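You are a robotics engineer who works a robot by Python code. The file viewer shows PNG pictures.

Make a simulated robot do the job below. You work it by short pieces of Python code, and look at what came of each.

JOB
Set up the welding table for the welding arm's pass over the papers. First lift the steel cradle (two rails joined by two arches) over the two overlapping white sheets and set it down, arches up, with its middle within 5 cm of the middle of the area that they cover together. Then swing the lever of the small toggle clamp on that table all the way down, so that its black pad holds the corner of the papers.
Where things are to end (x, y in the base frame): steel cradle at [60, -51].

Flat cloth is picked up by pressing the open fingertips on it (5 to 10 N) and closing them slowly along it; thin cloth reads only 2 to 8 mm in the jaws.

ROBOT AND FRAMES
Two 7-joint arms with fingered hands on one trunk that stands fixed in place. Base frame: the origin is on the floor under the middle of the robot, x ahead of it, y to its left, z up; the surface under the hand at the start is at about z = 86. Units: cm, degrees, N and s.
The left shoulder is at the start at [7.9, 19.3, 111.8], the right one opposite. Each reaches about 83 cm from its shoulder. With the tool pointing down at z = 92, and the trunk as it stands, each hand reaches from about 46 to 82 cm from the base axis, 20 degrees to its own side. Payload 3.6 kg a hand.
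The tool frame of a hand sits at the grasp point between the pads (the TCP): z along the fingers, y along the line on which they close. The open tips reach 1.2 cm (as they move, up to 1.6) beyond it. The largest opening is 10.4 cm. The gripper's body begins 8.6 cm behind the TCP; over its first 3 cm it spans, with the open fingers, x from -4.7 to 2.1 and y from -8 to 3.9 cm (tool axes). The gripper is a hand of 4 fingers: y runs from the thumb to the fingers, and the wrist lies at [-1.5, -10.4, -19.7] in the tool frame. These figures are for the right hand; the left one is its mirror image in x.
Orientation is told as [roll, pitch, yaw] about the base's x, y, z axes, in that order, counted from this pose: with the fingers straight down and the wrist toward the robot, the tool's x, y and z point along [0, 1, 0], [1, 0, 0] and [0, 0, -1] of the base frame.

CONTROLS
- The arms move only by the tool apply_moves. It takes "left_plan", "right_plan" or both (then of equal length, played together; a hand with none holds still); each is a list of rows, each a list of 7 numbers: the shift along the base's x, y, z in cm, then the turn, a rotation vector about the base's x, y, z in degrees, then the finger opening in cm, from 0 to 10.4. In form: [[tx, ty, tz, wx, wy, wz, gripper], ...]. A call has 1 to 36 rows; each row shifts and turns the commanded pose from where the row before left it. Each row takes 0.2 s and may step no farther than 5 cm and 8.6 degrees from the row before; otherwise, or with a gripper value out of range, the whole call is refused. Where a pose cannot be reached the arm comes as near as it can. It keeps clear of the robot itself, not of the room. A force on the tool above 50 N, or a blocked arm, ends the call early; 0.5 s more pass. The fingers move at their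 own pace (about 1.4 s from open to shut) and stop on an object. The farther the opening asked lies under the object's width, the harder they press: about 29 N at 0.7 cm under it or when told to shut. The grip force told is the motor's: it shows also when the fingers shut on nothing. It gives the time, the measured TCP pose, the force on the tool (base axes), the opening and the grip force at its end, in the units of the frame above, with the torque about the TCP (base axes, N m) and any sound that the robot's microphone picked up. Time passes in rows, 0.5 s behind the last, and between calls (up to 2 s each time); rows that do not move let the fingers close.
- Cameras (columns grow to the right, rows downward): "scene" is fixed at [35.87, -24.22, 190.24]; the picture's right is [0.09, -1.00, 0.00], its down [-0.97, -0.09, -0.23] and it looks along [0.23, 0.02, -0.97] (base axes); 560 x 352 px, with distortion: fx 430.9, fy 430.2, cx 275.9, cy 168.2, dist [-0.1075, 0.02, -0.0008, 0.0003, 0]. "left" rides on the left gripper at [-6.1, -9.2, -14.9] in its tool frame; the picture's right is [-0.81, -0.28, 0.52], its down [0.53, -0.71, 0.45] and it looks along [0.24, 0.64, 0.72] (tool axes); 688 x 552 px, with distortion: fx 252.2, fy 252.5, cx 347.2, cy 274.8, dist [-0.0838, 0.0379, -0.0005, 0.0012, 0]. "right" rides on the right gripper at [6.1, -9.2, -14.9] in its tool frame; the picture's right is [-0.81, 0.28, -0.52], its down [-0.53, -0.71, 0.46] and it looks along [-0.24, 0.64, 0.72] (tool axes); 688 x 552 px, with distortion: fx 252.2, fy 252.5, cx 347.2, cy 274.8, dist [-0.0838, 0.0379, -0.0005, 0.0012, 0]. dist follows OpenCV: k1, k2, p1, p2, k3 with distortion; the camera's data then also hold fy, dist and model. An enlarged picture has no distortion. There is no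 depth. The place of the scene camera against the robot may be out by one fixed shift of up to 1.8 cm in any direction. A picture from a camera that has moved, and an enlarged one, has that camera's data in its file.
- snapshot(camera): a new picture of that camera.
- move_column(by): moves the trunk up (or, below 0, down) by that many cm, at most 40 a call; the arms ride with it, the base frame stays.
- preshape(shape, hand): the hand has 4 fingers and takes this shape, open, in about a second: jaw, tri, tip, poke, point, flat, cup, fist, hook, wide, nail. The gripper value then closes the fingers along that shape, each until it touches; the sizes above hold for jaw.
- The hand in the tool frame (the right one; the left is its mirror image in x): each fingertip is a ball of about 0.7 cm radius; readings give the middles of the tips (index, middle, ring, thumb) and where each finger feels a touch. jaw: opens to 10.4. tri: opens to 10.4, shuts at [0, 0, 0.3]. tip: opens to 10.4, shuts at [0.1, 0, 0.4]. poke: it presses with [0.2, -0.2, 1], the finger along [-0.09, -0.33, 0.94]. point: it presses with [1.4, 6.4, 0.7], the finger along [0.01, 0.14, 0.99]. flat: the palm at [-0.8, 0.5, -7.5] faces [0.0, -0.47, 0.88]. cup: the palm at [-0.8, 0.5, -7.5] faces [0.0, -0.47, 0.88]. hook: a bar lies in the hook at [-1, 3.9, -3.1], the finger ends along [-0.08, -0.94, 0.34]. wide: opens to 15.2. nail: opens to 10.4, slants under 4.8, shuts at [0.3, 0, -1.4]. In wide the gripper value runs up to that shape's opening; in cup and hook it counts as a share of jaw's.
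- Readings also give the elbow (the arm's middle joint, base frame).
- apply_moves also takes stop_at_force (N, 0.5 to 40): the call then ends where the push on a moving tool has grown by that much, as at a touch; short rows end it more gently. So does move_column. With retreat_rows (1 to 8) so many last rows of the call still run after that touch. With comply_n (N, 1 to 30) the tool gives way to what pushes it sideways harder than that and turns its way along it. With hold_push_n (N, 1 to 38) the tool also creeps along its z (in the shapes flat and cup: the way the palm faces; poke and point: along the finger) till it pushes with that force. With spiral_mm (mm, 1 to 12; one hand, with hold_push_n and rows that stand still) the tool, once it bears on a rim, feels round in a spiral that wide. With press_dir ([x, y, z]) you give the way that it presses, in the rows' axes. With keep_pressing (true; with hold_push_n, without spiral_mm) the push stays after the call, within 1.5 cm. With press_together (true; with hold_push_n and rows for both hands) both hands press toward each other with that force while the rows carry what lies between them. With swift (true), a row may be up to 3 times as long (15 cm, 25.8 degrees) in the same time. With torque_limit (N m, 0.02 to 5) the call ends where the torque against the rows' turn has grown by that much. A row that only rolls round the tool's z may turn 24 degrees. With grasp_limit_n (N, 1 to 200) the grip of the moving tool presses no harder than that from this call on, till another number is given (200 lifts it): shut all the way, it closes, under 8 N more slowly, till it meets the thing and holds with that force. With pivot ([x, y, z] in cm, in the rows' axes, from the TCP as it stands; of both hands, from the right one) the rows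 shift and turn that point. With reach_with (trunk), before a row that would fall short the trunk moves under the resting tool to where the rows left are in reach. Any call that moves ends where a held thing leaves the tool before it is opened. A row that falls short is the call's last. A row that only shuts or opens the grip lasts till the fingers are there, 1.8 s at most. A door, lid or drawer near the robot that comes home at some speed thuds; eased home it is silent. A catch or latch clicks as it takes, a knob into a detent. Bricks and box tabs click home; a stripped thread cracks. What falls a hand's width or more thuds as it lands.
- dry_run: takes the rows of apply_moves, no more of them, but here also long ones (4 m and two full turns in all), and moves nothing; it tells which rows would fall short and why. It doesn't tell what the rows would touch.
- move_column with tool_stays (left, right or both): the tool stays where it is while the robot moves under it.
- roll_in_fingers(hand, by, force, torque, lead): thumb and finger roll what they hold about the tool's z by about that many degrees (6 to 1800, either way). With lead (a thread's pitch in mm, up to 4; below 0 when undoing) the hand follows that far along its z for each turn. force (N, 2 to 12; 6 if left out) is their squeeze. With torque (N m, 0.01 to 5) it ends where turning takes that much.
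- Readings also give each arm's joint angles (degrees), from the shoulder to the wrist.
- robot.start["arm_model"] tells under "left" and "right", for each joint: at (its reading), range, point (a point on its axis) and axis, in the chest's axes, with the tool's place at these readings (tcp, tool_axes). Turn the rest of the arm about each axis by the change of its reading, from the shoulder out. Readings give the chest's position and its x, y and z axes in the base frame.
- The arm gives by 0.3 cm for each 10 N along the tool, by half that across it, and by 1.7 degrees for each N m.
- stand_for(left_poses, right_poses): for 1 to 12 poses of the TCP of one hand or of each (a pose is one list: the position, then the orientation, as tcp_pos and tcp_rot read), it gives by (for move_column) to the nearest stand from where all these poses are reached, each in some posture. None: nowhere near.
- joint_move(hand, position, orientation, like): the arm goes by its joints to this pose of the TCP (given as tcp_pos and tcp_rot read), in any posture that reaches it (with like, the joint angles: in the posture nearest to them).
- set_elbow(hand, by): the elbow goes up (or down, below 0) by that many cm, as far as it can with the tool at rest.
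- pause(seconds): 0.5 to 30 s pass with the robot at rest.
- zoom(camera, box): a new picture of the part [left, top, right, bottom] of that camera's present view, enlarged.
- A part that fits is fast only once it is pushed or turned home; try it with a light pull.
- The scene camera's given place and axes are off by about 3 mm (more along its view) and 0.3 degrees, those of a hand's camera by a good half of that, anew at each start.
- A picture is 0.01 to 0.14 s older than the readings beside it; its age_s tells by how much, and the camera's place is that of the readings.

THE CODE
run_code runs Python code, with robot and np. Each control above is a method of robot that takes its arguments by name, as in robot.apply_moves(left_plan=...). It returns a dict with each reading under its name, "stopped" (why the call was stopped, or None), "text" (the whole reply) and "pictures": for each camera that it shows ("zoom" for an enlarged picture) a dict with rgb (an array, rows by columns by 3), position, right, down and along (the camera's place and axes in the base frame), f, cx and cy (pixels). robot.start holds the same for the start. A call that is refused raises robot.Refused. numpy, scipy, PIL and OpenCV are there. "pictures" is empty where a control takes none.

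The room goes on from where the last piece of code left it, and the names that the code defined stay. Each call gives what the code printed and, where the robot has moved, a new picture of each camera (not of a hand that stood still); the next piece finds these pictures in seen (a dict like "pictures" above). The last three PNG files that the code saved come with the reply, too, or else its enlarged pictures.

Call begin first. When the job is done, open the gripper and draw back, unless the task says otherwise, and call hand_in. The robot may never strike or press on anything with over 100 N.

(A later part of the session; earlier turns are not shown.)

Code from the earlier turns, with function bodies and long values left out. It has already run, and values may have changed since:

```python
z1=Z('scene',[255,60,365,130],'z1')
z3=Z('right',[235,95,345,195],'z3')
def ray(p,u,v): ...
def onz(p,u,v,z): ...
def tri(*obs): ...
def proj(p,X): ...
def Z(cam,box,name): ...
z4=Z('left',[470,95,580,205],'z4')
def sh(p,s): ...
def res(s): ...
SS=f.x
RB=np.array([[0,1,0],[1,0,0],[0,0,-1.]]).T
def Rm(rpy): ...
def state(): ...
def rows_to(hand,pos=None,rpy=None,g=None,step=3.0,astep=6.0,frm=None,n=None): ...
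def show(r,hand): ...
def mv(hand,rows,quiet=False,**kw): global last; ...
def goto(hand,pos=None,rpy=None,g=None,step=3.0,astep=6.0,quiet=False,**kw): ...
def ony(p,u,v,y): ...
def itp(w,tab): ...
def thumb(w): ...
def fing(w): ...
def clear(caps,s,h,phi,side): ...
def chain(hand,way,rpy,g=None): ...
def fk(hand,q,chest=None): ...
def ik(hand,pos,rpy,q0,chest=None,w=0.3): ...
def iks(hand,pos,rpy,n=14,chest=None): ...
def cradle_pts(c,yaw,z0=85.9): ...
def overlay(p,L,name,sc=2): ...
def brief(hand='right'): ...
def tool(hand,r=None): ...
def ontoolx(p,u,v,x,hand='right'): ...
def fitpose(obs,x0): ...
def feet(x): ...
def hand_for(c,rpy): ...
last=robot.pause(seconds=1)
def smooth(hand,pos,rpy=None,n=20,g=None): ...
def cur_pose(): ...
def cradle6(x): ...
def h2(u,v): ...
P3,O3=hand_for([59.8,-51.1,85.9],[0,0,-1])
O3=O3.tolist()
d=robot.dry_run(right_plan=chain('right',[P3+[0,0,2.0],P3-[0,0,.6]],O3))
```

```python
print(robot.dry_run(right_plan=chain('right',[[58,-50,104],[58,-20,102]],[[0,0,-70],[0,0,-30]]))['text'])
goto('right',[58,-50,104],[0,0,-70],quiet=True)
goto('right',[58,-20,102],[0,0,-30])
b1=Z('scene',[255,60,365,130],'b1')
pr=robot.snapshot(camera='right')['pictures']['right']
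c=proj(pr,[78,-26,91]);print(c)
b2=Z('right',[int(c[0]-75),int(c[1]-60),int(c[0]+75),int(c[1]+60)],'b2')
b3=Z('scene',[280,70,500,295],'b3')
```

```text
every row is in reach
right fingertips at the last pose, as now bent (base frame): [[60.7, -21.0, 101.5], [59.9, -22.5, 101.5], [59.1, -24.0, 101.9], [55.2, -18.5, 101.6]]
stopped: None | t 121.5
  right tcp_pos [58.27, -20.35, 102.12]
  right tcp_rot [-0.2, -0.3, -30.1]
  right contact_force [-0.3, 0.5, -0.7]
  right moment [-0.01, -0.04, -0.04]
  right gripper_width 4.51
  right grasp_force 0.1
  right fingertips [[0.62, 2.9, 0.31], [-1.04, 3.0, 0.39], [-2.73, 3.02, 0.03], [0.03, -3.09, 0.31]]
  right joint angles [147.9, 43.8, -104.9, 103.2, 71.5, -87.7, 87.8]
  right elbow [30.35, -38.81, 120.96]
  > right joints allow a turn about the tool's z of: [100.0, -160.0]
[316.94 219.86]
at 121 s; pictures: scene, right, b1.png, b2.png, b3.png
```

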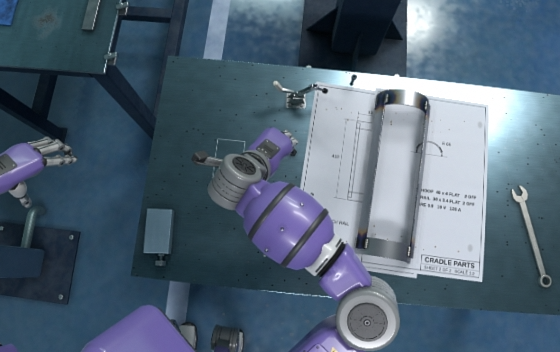

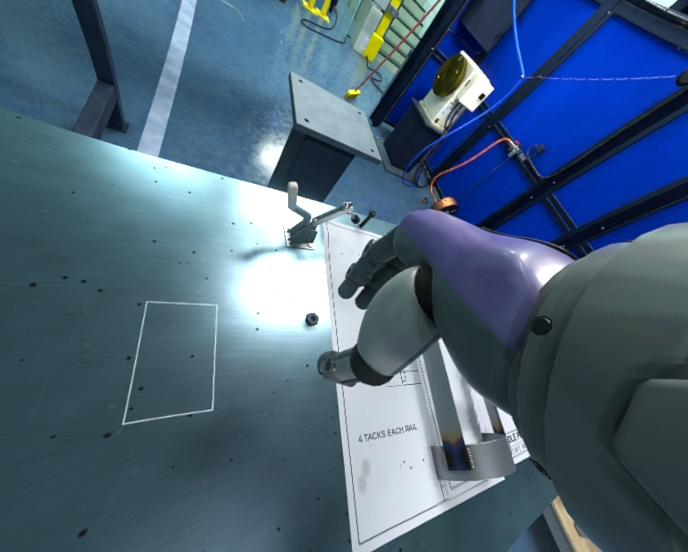

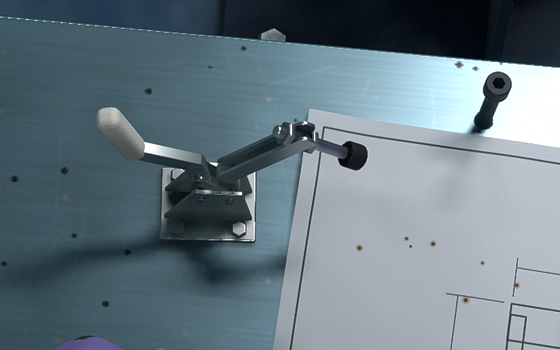

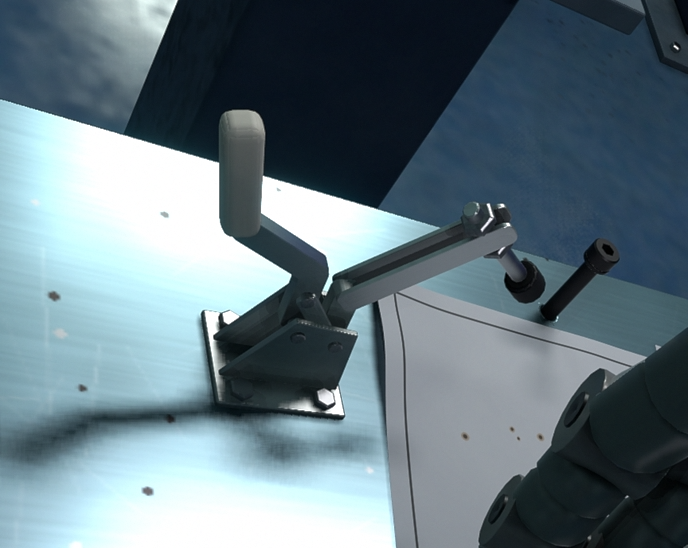

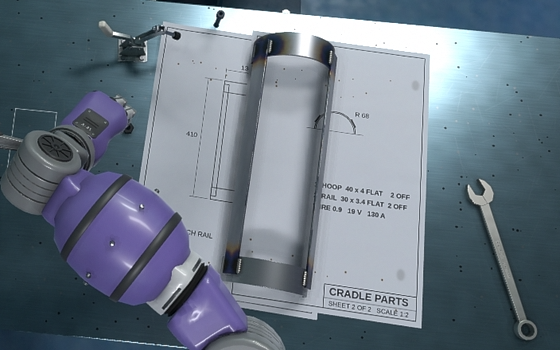

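```python
s=lambda p: sh(p,SS)
cs=[onz(s(b3),u,v,90.9) for u,v in ((270,41),(325,46),(237,273),(303,284))];print('cradle',np.mean(cs,0),cs)
print('paper corner',onz(s(b1),310,109,86.2))
print('tip',tri((s(z1),106,116),(z3,262,98),(z4,122,332),(b2,242,120)))
print('A',tri((s(z1),201,199),(z3,308,370),(z4,272,413),(b2,298,338)))
print('B',tri((s(z1),230,199),(z3,339,397),(z4,306,394),(b2,334,347)))
print('C',tri((s(z1),199,179),(z3,320,335),(z4,258,383),(b2,308,299)))
print('pad',tri((s(z1),353,156),(z3,516,395),(z4,435,195),(b2,525,282)))
U=np.array([-0.056,0.998,0]);N=np.array([0.998,0.056,0]);A0=np.array([77.62,-24.76,89.03])
def onplane(p,u,v,off=0):
    o,d=ray(p,u,v);X=o+d*((A0+N*off-o)@N)/(d@N);return np.array([(X-A0)@U,X[2]-A0[2]])
for k,(u,v) in dict(tipL=(247,105),tipR=(280,103),top=(262,91),baseL=(250,215),baseR=(286,213),bot=(268,228),knee=(328,300)).items(): print(k,onplane(z3,u,v))
for pit in (0,-10,-20):
    print(pit,robot.dry_run(right_plan=chain('right',[[77.4,-23,101],[77.4,-22,96.5],[77.2,-18.5,93.5],[77.1,-17.2,88.2]],[0,pit,3]))['text'])
```

```text
cradle [ 60.41 -50.19  90.9 ] [array([ 79.44, -47.33,  90.9 ]), array([ 79.4 , -56.26,  90.9 ]), array([ 41.74, -43.64,  90.9 ]), array([ 41.04, -53.51,  90.9 ])]
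paper corner [ 83.46 -30.06  86.2 ]
tip (array([ 77.36, -19.91,  96.67]), array([0.06, 0.06, 0.06, 0.06]))
A (array([ 76.79, -24.79,  89.  ]), array([0.04, 0.04, 0.05, 0.08]))
B (array([ 76.97, -26.26,  88.71]), array([0.04, 0.01, 0.1 , 0.06]))
C (array([ 77.28, -24.6 ,  90.38]), array([0.06, 0.07, 0.07, 0.13]))
pad (array([ 78.11, -31.95,  92.9 ]), array([0.07, 0.07, 0.09, 0.15]))
tipL [5.25 7.03]
tipR [4.26 7.83]
top [4.93 7.78]
baseL [4.03 3.57]
baseR [2.89 4.52]
bot [3.3  3.57]
knee [0.43 2.55]
0 every row is in reach
right fingertips at the last pose, as now bent (base frame): [[79.9, -16.3, 87.6], [80.0, -18.0, 87.6], [80.1, -19.7, 88.0], [73.9, -17.2, 87.7]]
-10 every row is in reach
right fingertips at the last pose, as now bent (base frame): [[79.9, -16.3, 88.1], [80.1, -18.0, 88.1], [80.1, -19.7, 88.5], [74.0, -17.2, 87.2]]
-20 every row is in reach
right fingertips at the last pose, as now bent (base frame): [[79.8, -16.3, 88.6], [80.0, -18.0, 88.7], [80.0, -19.7, 89.0], [74.2, -17.2, 86.7]]
at 121 s; pictures: scene
```

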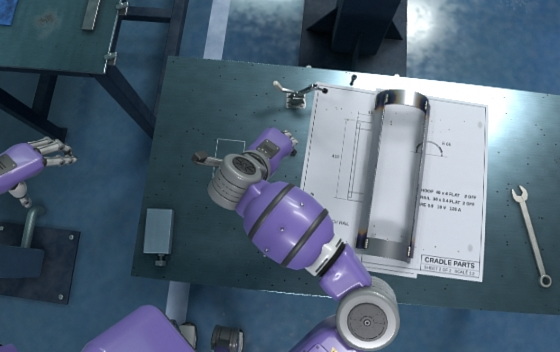

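```python
OC=[0,-10,3];RC=Rm(OC).as_matrix()@RB;VO=np.array([0.3,0,0.35])
def arc(a,r=7.9): return A0+U*r*np.cos(np.radians(a))+np.array([0,0,r*np.sin(np.radians(a))])-RC@VO
print(arc(72),arc(64),arc(-6))
goto('right',[70,-22.5,103],OC,g=0.4,quiet=True)
goto('right',arc(73)+[0,0,3.5],OC,step=1.5,quiet=True)
goto('right',arc(73),OC,step=0.5,quiet=True,stop_at_force=3);brief()
print(np.array(last['right_tcp_pos'])-arc(73))
c1=Z('right',[270,240,420,380],'c1')
pl=robot.snapshot(camera='left')['pictures']['left'];c=proj(pl,[77.5,-23,94]);c2=Z('left',[int(c[0]-45),int(c[1]-40),int(c[0]+45),int(c[1]+35)],'c2')
```

```text
[ 77.44 -22.63  96.89] [ 77.38 -21.61  96.48] [ 77.14 -17.22  88.55]
None [77.48, -22.78, 96.99] [-0.2, -9.9, 3.3] F [-0.4, 0.3, 0.4] M [0.0, 0.01, 0.01] w 0.43 gf 0.0
    tips [[0.6, 0.88, 0.4], [-1.17, 0.9, 0.35], [-2.8, 1.03, 0.12], [-0.01, -0.96, 0.3]] touch None
[ 0.03 -0.02  0.06]
at 127 s; pictures: scene, right, c1.png, c2.png
```

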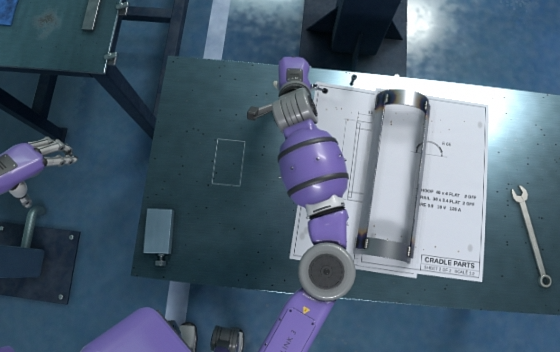

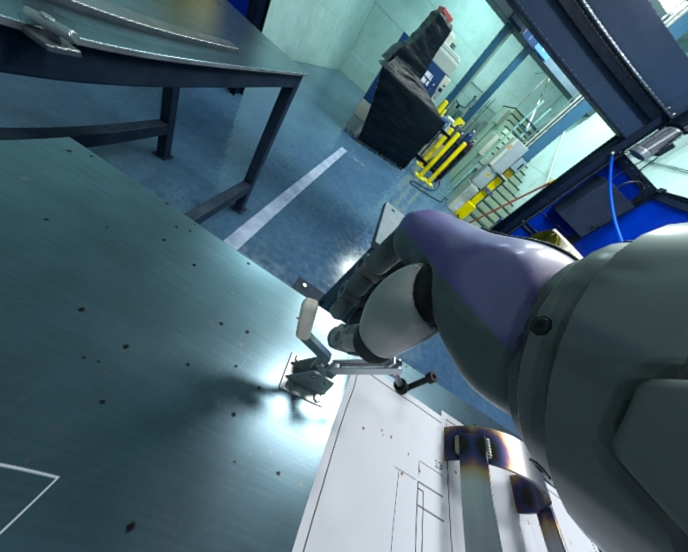

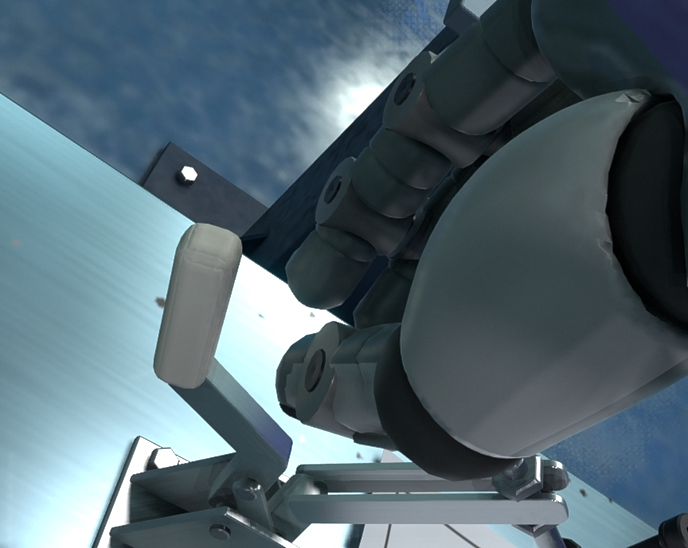

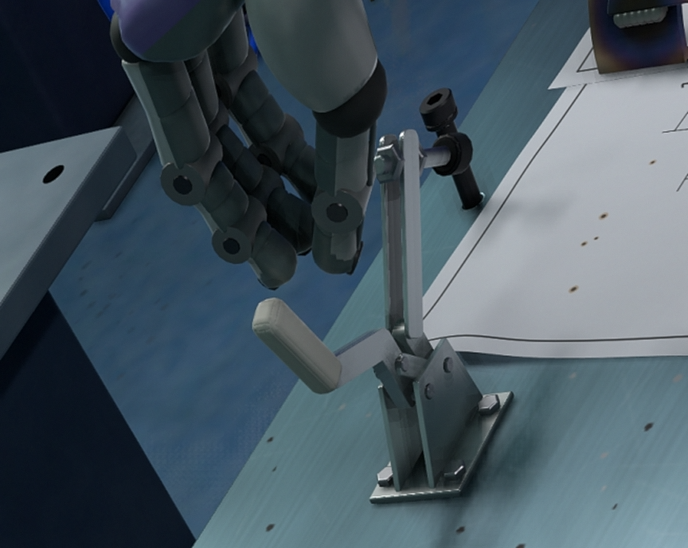

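```python
mv('right',[[0,0,0,0,0,0,0]]*2,quiet=True)
ang=73
def push(a1,da=2.5,F=10,r0=7.7,r1=7.7):
    global ang
    n=int(np.ceil(abs(a1-ang)/da));pts=[arc(a,r) for a,r in zip(np.linspace(ang,a1,n+1),np.linspace(r0,r1,n+1))]
    rows=[[*map(float,pts[i+1]-pts[i]),0,0,0,0] for i in range(n)]+[[0,0,0,0,0,0,0]]*2
    mv('right',rows,quiet=True,stop_at_force=F)
    v=np.array(last['right_tcp_pos'])+RC@VO-A0
    am=np.degrees(np.arctan2(v[2],v@U))
    ang=a1 if last['stopped'] is None else am
    print('angle %.1f r %.2f off %.2f'%(am,np.hypot(v[2],v@U),v@N));brief()
def views():
    global c1,c2
    c1=Z('right',[250,240,420,400],'c1')
    c=proj(pl,[77.5,-24,91]);c2=Z('left',[int(c[0]-45),int(c[1]-40),int(c[0]+45),int(c[1]+35)],'c2')
push(60,r0=7.9);push(48);views()
```

```text
angle 60.8 r 7.65 off -0.21
None [77.16, -21.35, 96.05] [-0.2, -9.9, 3.3] F [0.6, -1.5, 0.7] M [0.02, 0.0, -0.03] w 0.02 gf 29.0
    tips [[0.84, 0.25, 0.27], [-0.8, 0.07, 0.29], [-2.82, 0.35, 0.14], [0.12, 0.52, -0.08]] touch None
angle 47.9 r 7.65 off -0.12
None [77.17, -19.94, 95.05] [-0.2, -9.9, 3.3] F [-0.5, -1.2, -0.4] M [0.0, -0.03, -0.01] w 0.02 gf 28.7
    tips [[0.84, 0.25, 0.27], [-0.8, 0.07, 0.29], [-2.82, 0.35, 0.14], [0.12, 0.52, -0.08]] touch None
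at 131 s; pictures: scene, right, c1.png, c2.png
```

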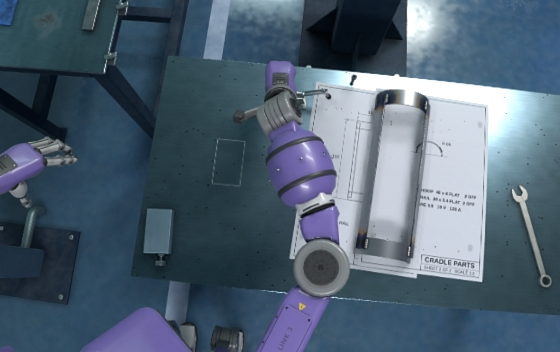

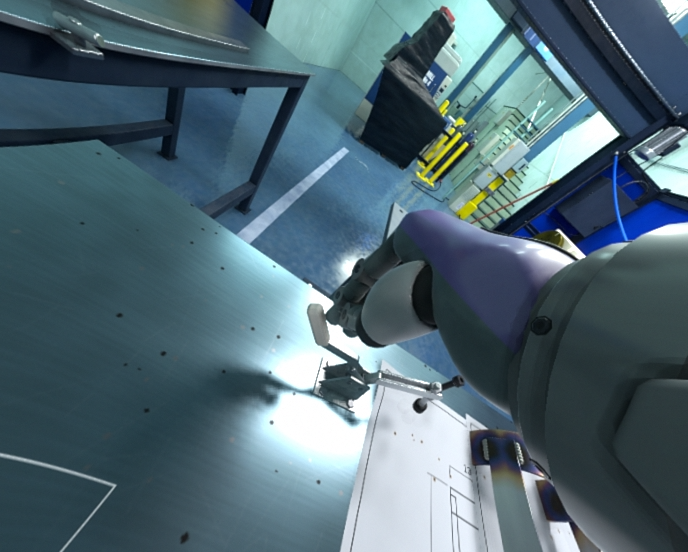

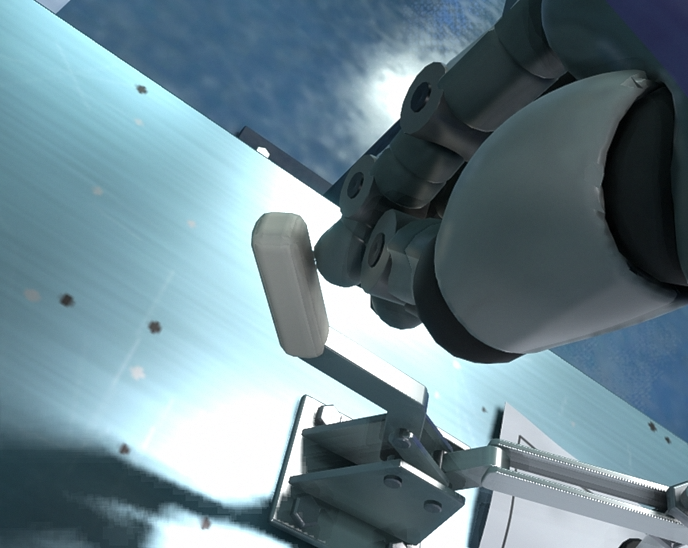

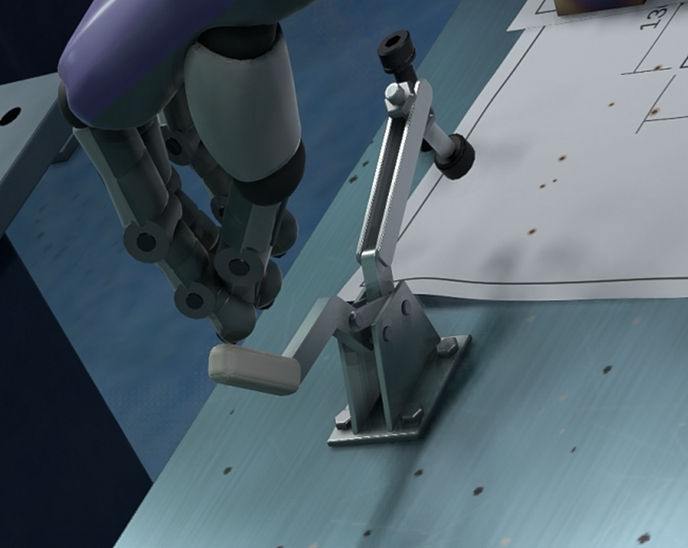

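```python
print('tip now',tri((c1,279,222),(c2,214,362)),onplane(c1,279,222),onplane(c2,214,362))
push(32);push(18);views()
```

```text
tip now (array([ 77.97, -17.76,  94.06]), array([0.02, 0.02])) [7.21 5.89] [7.69 5.62]
angle 31.6 r 7.78 off -0.16
None [77.04, -18.45, 93.45] [-0.2, -9.9, 3.3] F [0.4, -0.5, 0.4] M [-0.02, -0.01, 0.01] w 0.02 gf 28.9
    tips [[0.84, 0.25, 0.27], [-0.8, 0.07, 0.29], [-2.82, 0.35, 0.14], [0.12, 0.52, -0.08]] touch None
angle 19.2 r 7.76 off -0.16
None [77.0, -17.75, 91.93] [-0.2, -9.9, 3.3] F [0.0, -1.1, 0.6] M [0.03, -0.03, -0.01] w 0.02 gf 28.8
    tips [[0.84, 0.25, 0.27], [-0.8, 0.07, 0.29], [-2.82, 0.35, 0.14], [0.12, 0.52, -0.08]] touch None
at 135 s; pictures: scene, right, c1.png, c2.png
```

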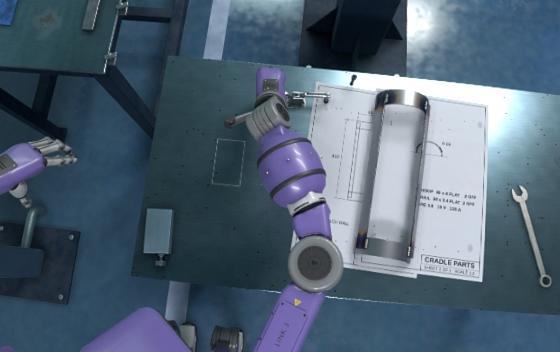

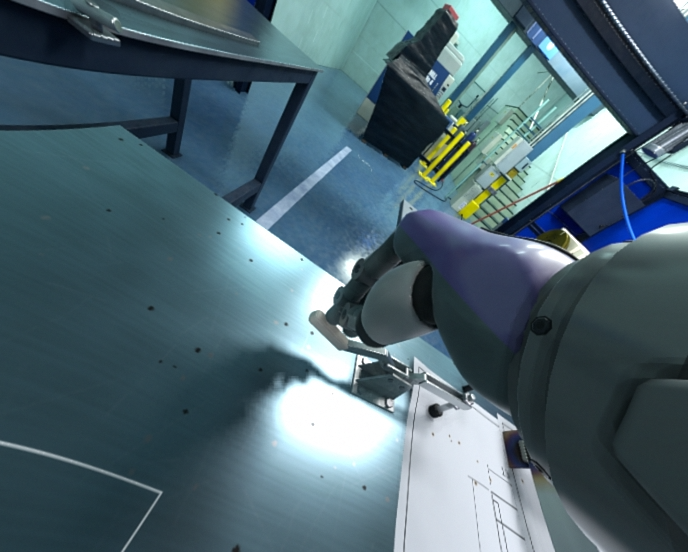

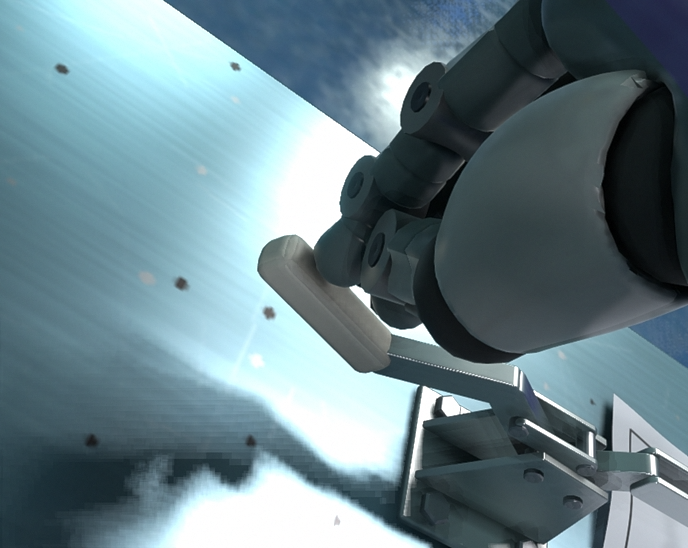

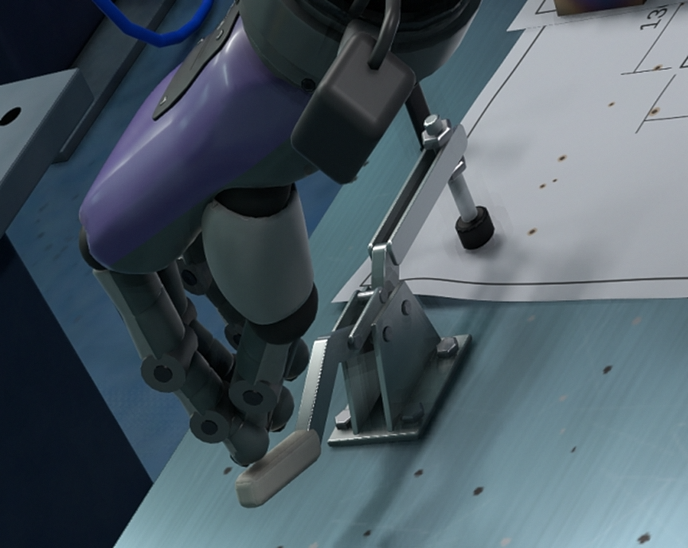

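```python
X,e=tri((c1,381,355),(c2,313,441));print('grip base',X,e,(X-A0)@N)
X,e=tri((c1,273,252),(c2,245,494));print('grip tip',X,e,(X-A0)@N,(X-A0)@U)
T,R=tool('right');X=T+R@np.array(last['right_fingertips'][0]);print('index',X,(X-A0)@N,(X-A0)@U,proj(c1,X),proj(c2,X))
push(10,da=2,F=12);views()
```

```text
grip base [ 78.08 -20.22  88.15] [0.02 0.02] 0.7124060894593427
grip tip [ 77.63 -16.    89.9 ] [0.07 0.07] 0.5023927063824479 8.742962899438513
index [ 77.24 -16.9   91.7 ] 0.065581959549338 7.869842585091304 [341.06 244.78] [246.47 434.87]
angle 12.0 r 7.74 off -0.20
None [76.95, -17.51, 90.98] [0.0, -10.2, 3.2] F [-0.6, -0.8, 4.3] M [0.04, 0.01, 0.03] w 0.02 gf 29.1
    tips [[0.84, 0.25, 0.27], [-0.8, 0.07, 0.29], [-2.82, 0.35, 0.14], [0.12, 0.52, -0.08]] touch None
at 136 s; pictures: scene, right, c1.png, c2.png
```

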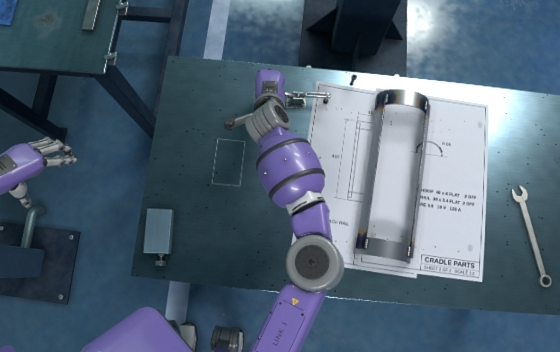

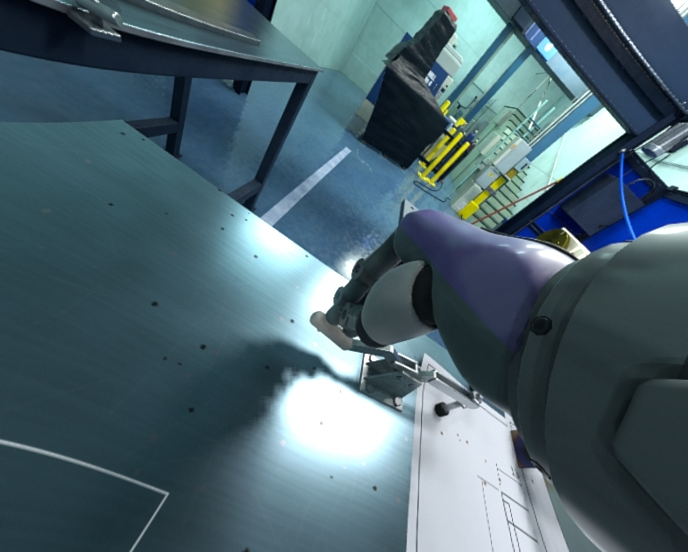

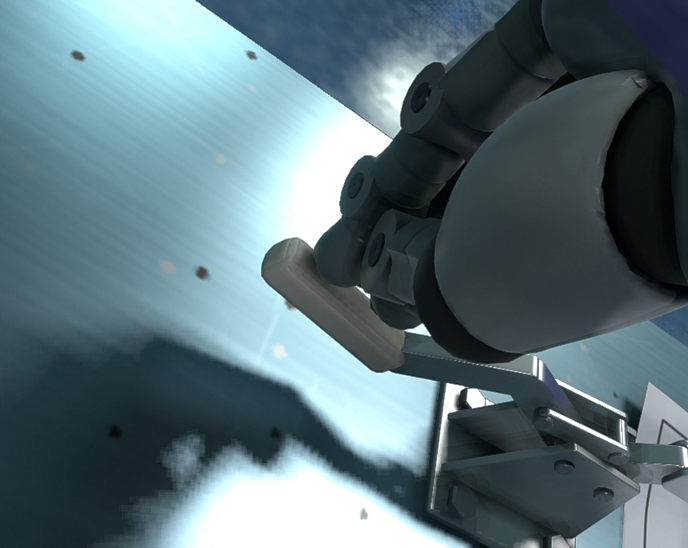

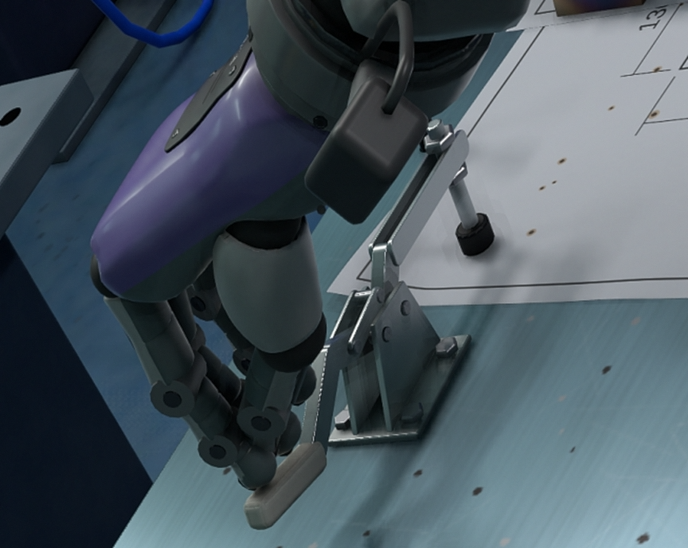

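```python
mv('right',[[0.15,0,0,0,0,0,0]],quiet=True)
push(5,da=1.5,F=18);
if last['stopped'] is None: push(0,da=1.5,F=18)
views()
```

```text
angle 10.2 r 7.60 off 0.07
None [77.23, -17.59, 90.72] [0.0, -10.6, 3.1] F [-0.7, -4.1, 10.0] M [0.12, 0.02, 0.03] w 0.02 gf 29.3
    tips [[0.84, 0.25, 0.27], [-0.8, 0.07, 0.29], [-2.82, 0.35, 0.14], [0.12, 0.52, -0.08]] touch None
angle 6.5 r 7.51 off 0.01
None [77.17, -17.61, 90.23] [-0.1, -10.6, 3.4] F [-1.6, -2.0, 12.5] M [0.0, -0.05, 0.06] w 0.02 gf 28.9
    tips [[0.84, 0.25, 0.27], [-0.8, 0.07, 0.29], [-2.75, 0.34, -0.02], [0.12, 0.52, -0.08]] touch [None, None, [-3.18, 0.25, 0.68], None]
at 140 s; pictures: scene, right, c1.png, c2.png
```

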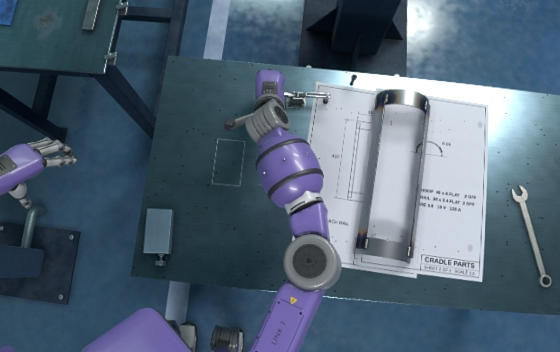

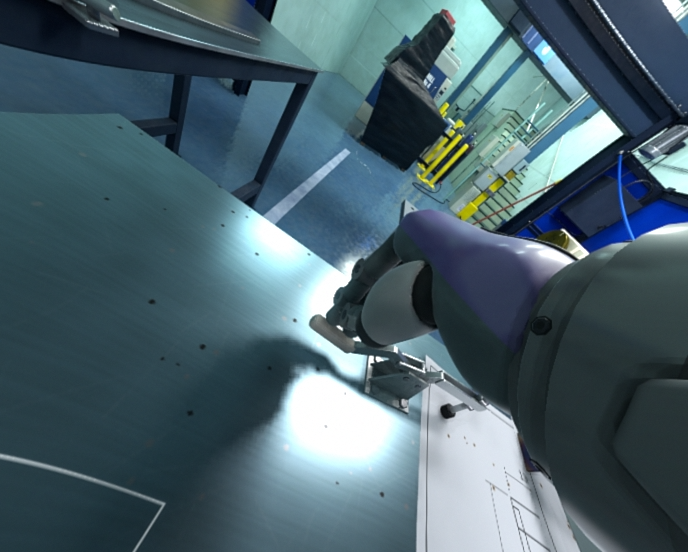

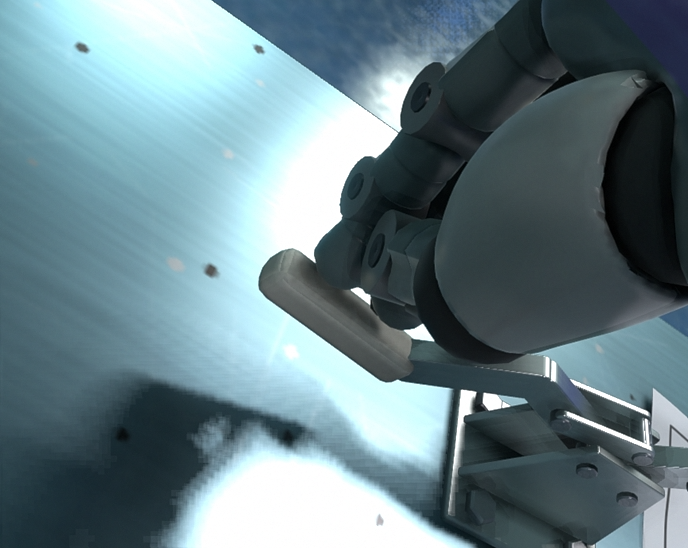

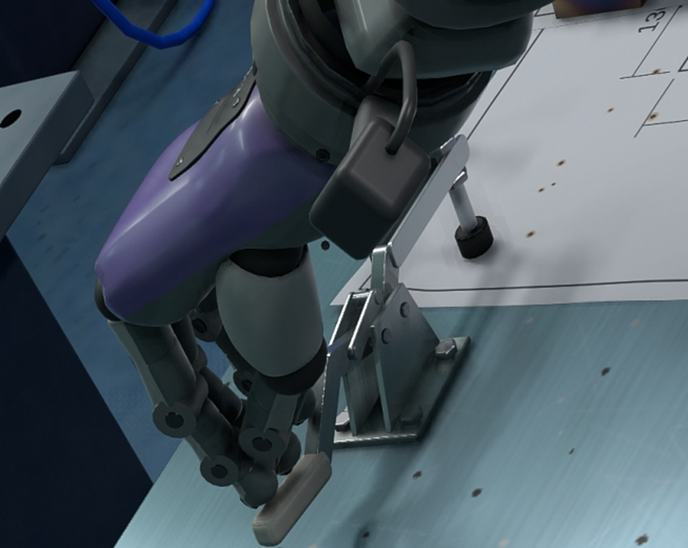

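```python
T,R=tool('right');pv=(R@np.array(last['right_fingertips'][0])).tolist()
mv('right',[[0,0.04,0,-2,0,0,0]]*6+[[0,0,0,0,0,0,0]]*2,quiet=True,pivot=pv);brief()
for k in range(3):
    mv('right',[[0,0,-0.12,0,0,0,0]]*3+[[0,0,0,0,0,0,0]]*3,quiet=True,stop_at_force=15);brief()
    if last['right_contact_force'][2]>24 or last['stopped']: break
views()
```

```text
None [77.18, -17.11, 89.57] [-12.5, -9.2, 5.4] F [0.1, -0.1, 0.3] M [0.0, -0.03, 0.04] w 0.02 gf 28.6
    tips [[0.84, 0.25, 0.27], [-0.8, 0.07, 0.29], [-2.76, 0.48, 0.1], [0.12, 0.52, -0.08]] touch None
None [77.13, -17.03, 89.13] [-12.4, -9.2, 5.4] F [0.5, 0.5, 0.4] M [-0.02, 0.04, -0.02] w 0.02 gf 29.4
    tips [[0.84, 0.25, 0.27], [-0.8, 0.07, 0.29], [-2.76, 0.48, 0.1], [0.12, 0.52, -0.08]] touch None
None [77.16, -17.07, 89.08] [-12.4, -9.3, 5.4] F [0.4, -0.4, 2.3] M [0.04, -0.02, -0.02] w 0.02 gf 29.6
    tips [[0.84, 0.25, 0.27], [-0.8, 0.07, 0.29], [-2.76, 0.48, 0.1], [0.12, 0.52, -0.08]] touch None
None [77.19, -17.07, 89.06] [-12.2, -9.6, 5.3] F [-1.4, 0.3, 8.2] M [0.12, -0.03, 0.01] w 0.02 gf 28.4
    tips [[0.84, 0.25, 0.27], [-0.8, 0.07, 0.29], [-2.76, 0.48, 0.1], [0.12, 0.52, -0.08]] touch None
at 146 s; pictures: scene, right, c1.png, c2.png
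```

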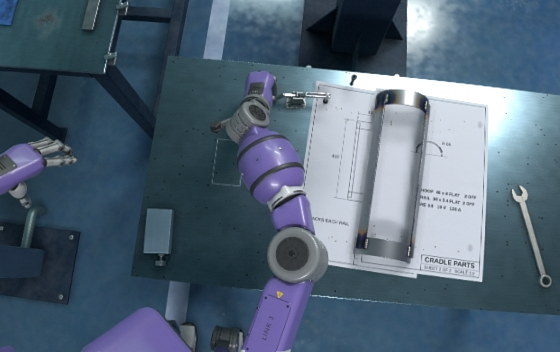

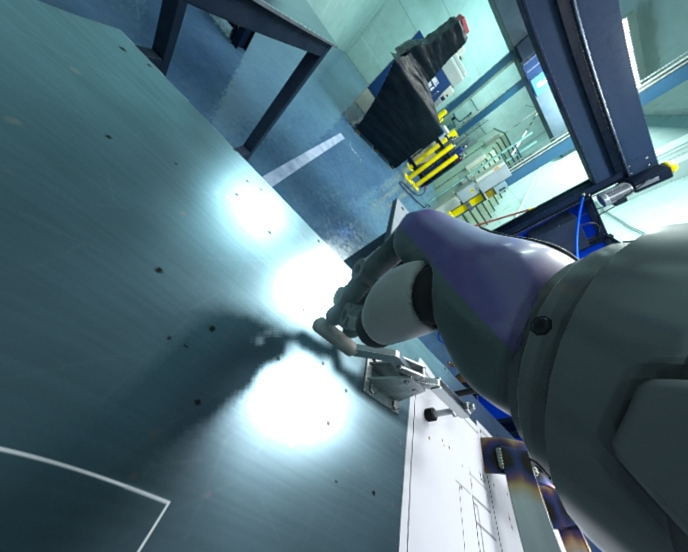

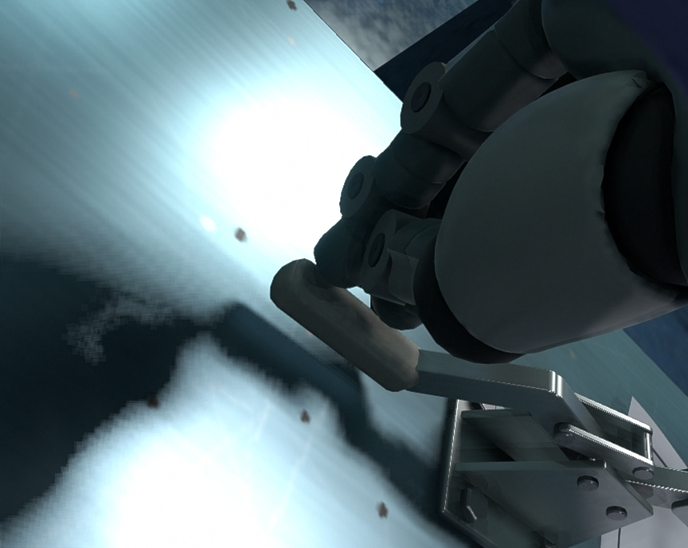

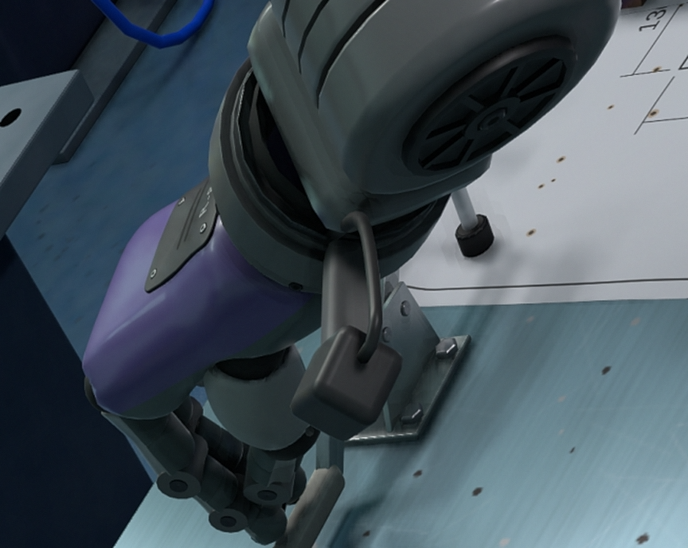

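```python
mv('right',[[0,0,-0.1,0,0,0,0]]*3+[[0,0,0,0,0,0,0]]*3,quiet=True,stop_at_force=10);brief()
c3=Z('right',[250,240,420,400],'c3')
mv('right',[[0,0,0.4,0,0,0,0]]*5+[[0,0,1.2,0,0,0,0]]*5,quiet=True);brief()
goto('right',[64,-18,101],[0,-5,-10],g=10.4,quiet=True);brief()
last=robot.pause(seconds=2)
pr=robot.snapshot(camera='right')['pictures']['right']
c=proj(pr,[77.6,-24.5,88]);d1=Z('right',[int(c[0]-85),int(c[1]-65),int(c[0]+85),int(c[1]+65)],'d1')
d2=Z('scene',[245,60,355,130],'d2')
```

```text
None [77.23, -16.94, 89.03] [-12.0, -9.8, 5.4] F [-1.9, -0.5, 13.0] M [0.11, -0.01, 0.02] w 0.02 gf 28.7
    tips [[0.84, 0.25, 0.27], [-0.8, 0.07, 0.29], [-2.76, 0.48, 0.1], [0.12, 0.52, -0.08]] touch None
None [77.12, -17.16, 96.32] [-12.5, -9.3, 5.4] F [-0.9, -0.7, -0.2] M [-0.02, 0.02, 0.01] w 0.02 gf 28.9
    tips [[0.84, 0.25, 0.27], [-0.81, 0.0, 0.2], [-2.76, 0.48, 0.1], [0.06, 0.7, -0.02]] touch None
None [63.91, -17.88, 100.99] [0.0, -5.0, -10.2] F [0.1, 0.2, -0.3] M [0.0, -0.01, -0.01] w 9.68 gf 0.0
    tips [[0.65, 5.44, 0.37], [-1.12, 5.88, 0.38], [-2.71, 5.94, 0.0], [0.02, -5.96, 0.18]] touch None
at 153 s; pictures: scene, right, c3.png, d1.png, d2.png
```

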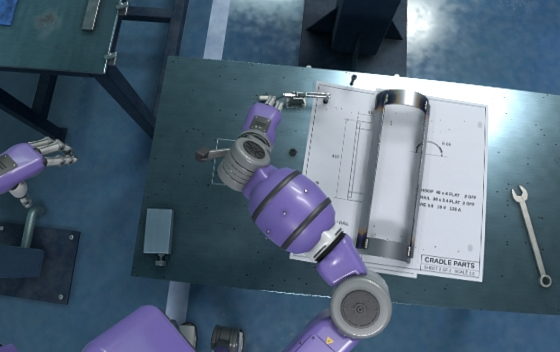

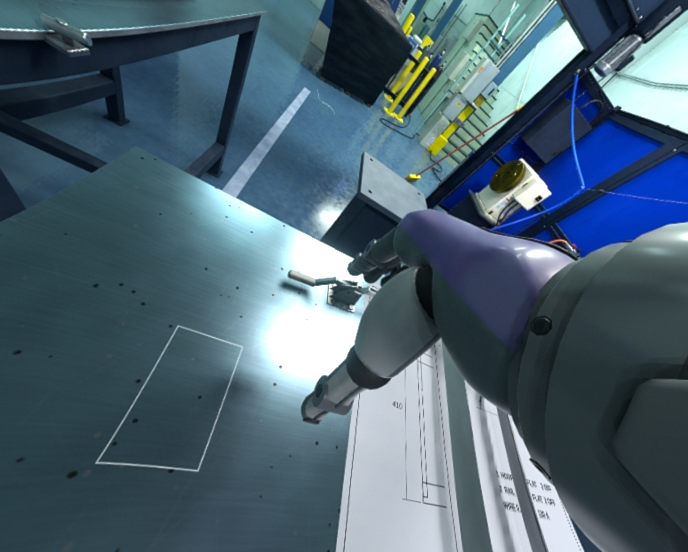

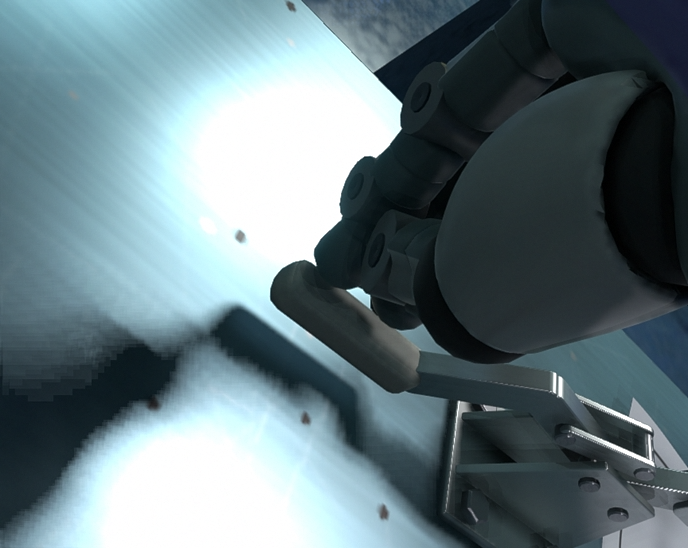

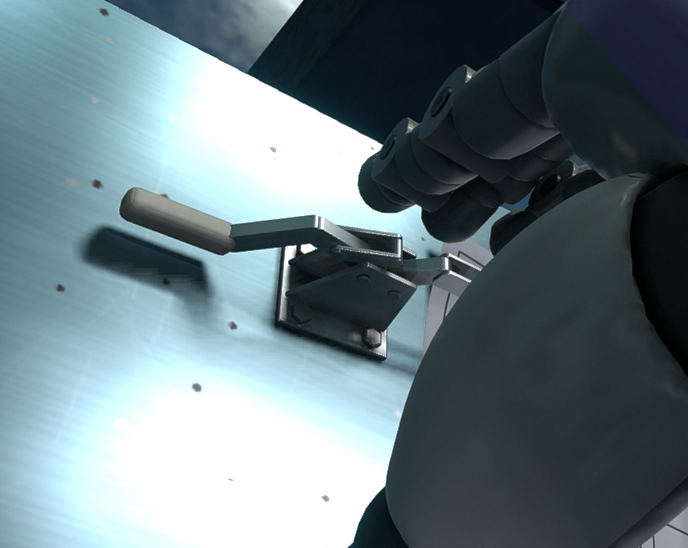

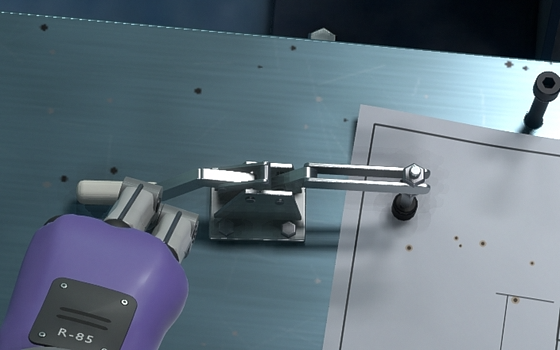

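```python
print('grip base pressed',onplane(c3,418,371),'free',onplane(d1,230,238))
print('knee pressed',onplane(c3,556,374),'free',onplane(d1,319,217))
d=robot.dry_run(right_plan=chain('right',[[50,-18,108]],[0,0,-10]));print(d['text'])
goto('right',[50,-18,108],[0,0,-10],quiet=True);brief()
last=robot.pause(seconds=3)
e1=Z('scene',[245,60,355,130],'e1')
e2=Z('scene',[280,70,500,295],'e2')
c=proj(pl,[77.5,-25,89]);e3=Z('left',[int(c[0]-45),int(c[1]-40),int(c[0]+45),int(c[1]+35)],'e3')
pr=robot.snapshot(camera='right')['pictures']['right']
```

```text
grip base pressed [ 4.64 -1.26] free [ 4.96 -1.53]
knee pressed [3.01 1.52] free [2.93 1.43]
every row is in reach
right fingertips at the last pose, as now bent (base frame): [[55.6, -18.4, 107.5], [55.7, -20.2, 107.5], [55.5, -21.7, 107.9], [44.3, -17.0, 107.7]]
None [50.16, -18.02, 107.99] [0.3, -0.3, -10.1] F [-1.0, -0.1, 0.1] M [0.0, -0.03, 0.0] w 9.68 gf 0.0
    tips [[0.56, 5.64, 0.38], [-1.12, 5.88, 0.38], [-2.71, 5.94, 0.0], [0.02, -5.96, 0.18]] touch None
at 161 s; pictures: scene, right, e1.png, e2.png, e3.png
```

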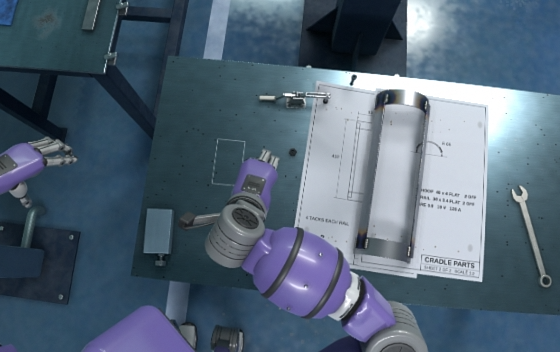

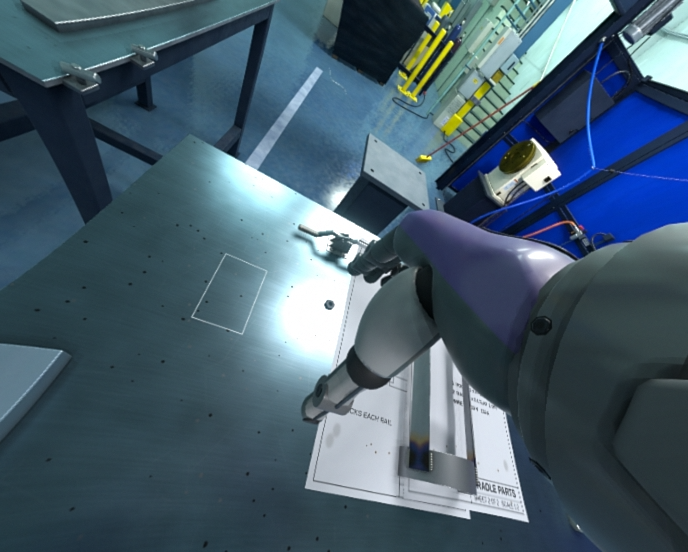

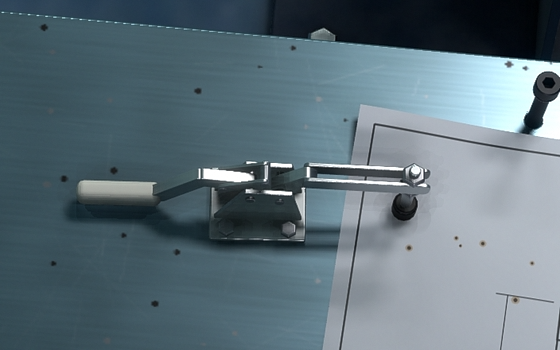

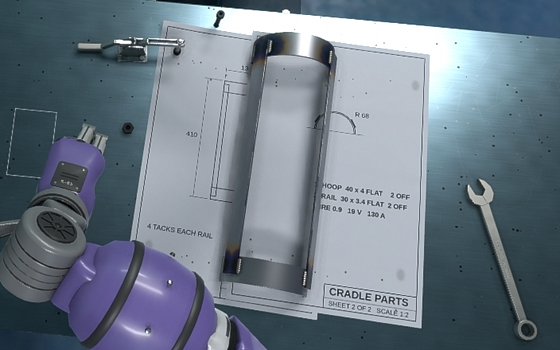

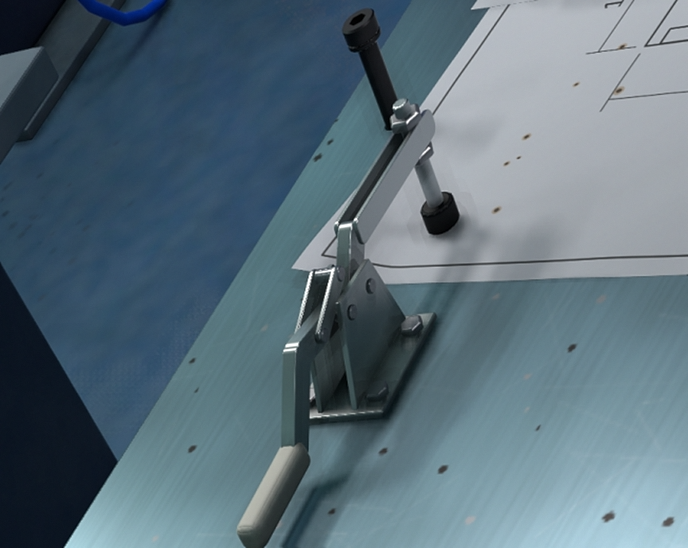

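```python
cr=np.mean([onz(s(e2),u,v,90.8) for u,v in ((270,41),(325,46),(237,273),(303,284))],0)
pp=[onz(s(e2),u,v,85.9) for u,v in ((164,21),(432,55),(421,328))]+[onz(pr,305,488,85.9)]
print('cradle',cr,'paper corners',pp,'middle',np.mean(pp,0),'dist',np.linalg.norm((cr-np.mean(pp,0))[:2]),np.linalg.norm(cr[:2]-[60,-51]))
print('pad',tri((s(e1),404,208),(e3,440,215)),'lever tip',tri((s(e1),82,192),(e3,253,535)),'grip base',tri((s(e1),156,192),(e3,294,455)))
```

```text
cradle [ 60.43 -50.21  90.8 ] paper corners [array([ 83.71, -30.18,  85.9 ]), array([ 81.7 , -76.08,  85.9 ]), array([ 36.36, -73.27,  85.9 ]), array([ 38.07, -27.37,  85.9 ])] middle [ 59.96 -51.72  85.9 ] dist 1.5849741831550093 0.8981514005704011
pad (array([ 78.26, -32.73,  86.05]), array([0.06, 0.06])) lever tip (array([ 77.19, -16.13,  86.82]), array([0.03, 0.03])) grip base (array([ 77.56, -19.92,  86.81]), array([0.02, 0.02]))
at 161 s; pictures: none, as the robot has not moved
```

Request:
hand_in()

```text
Handed in.
```

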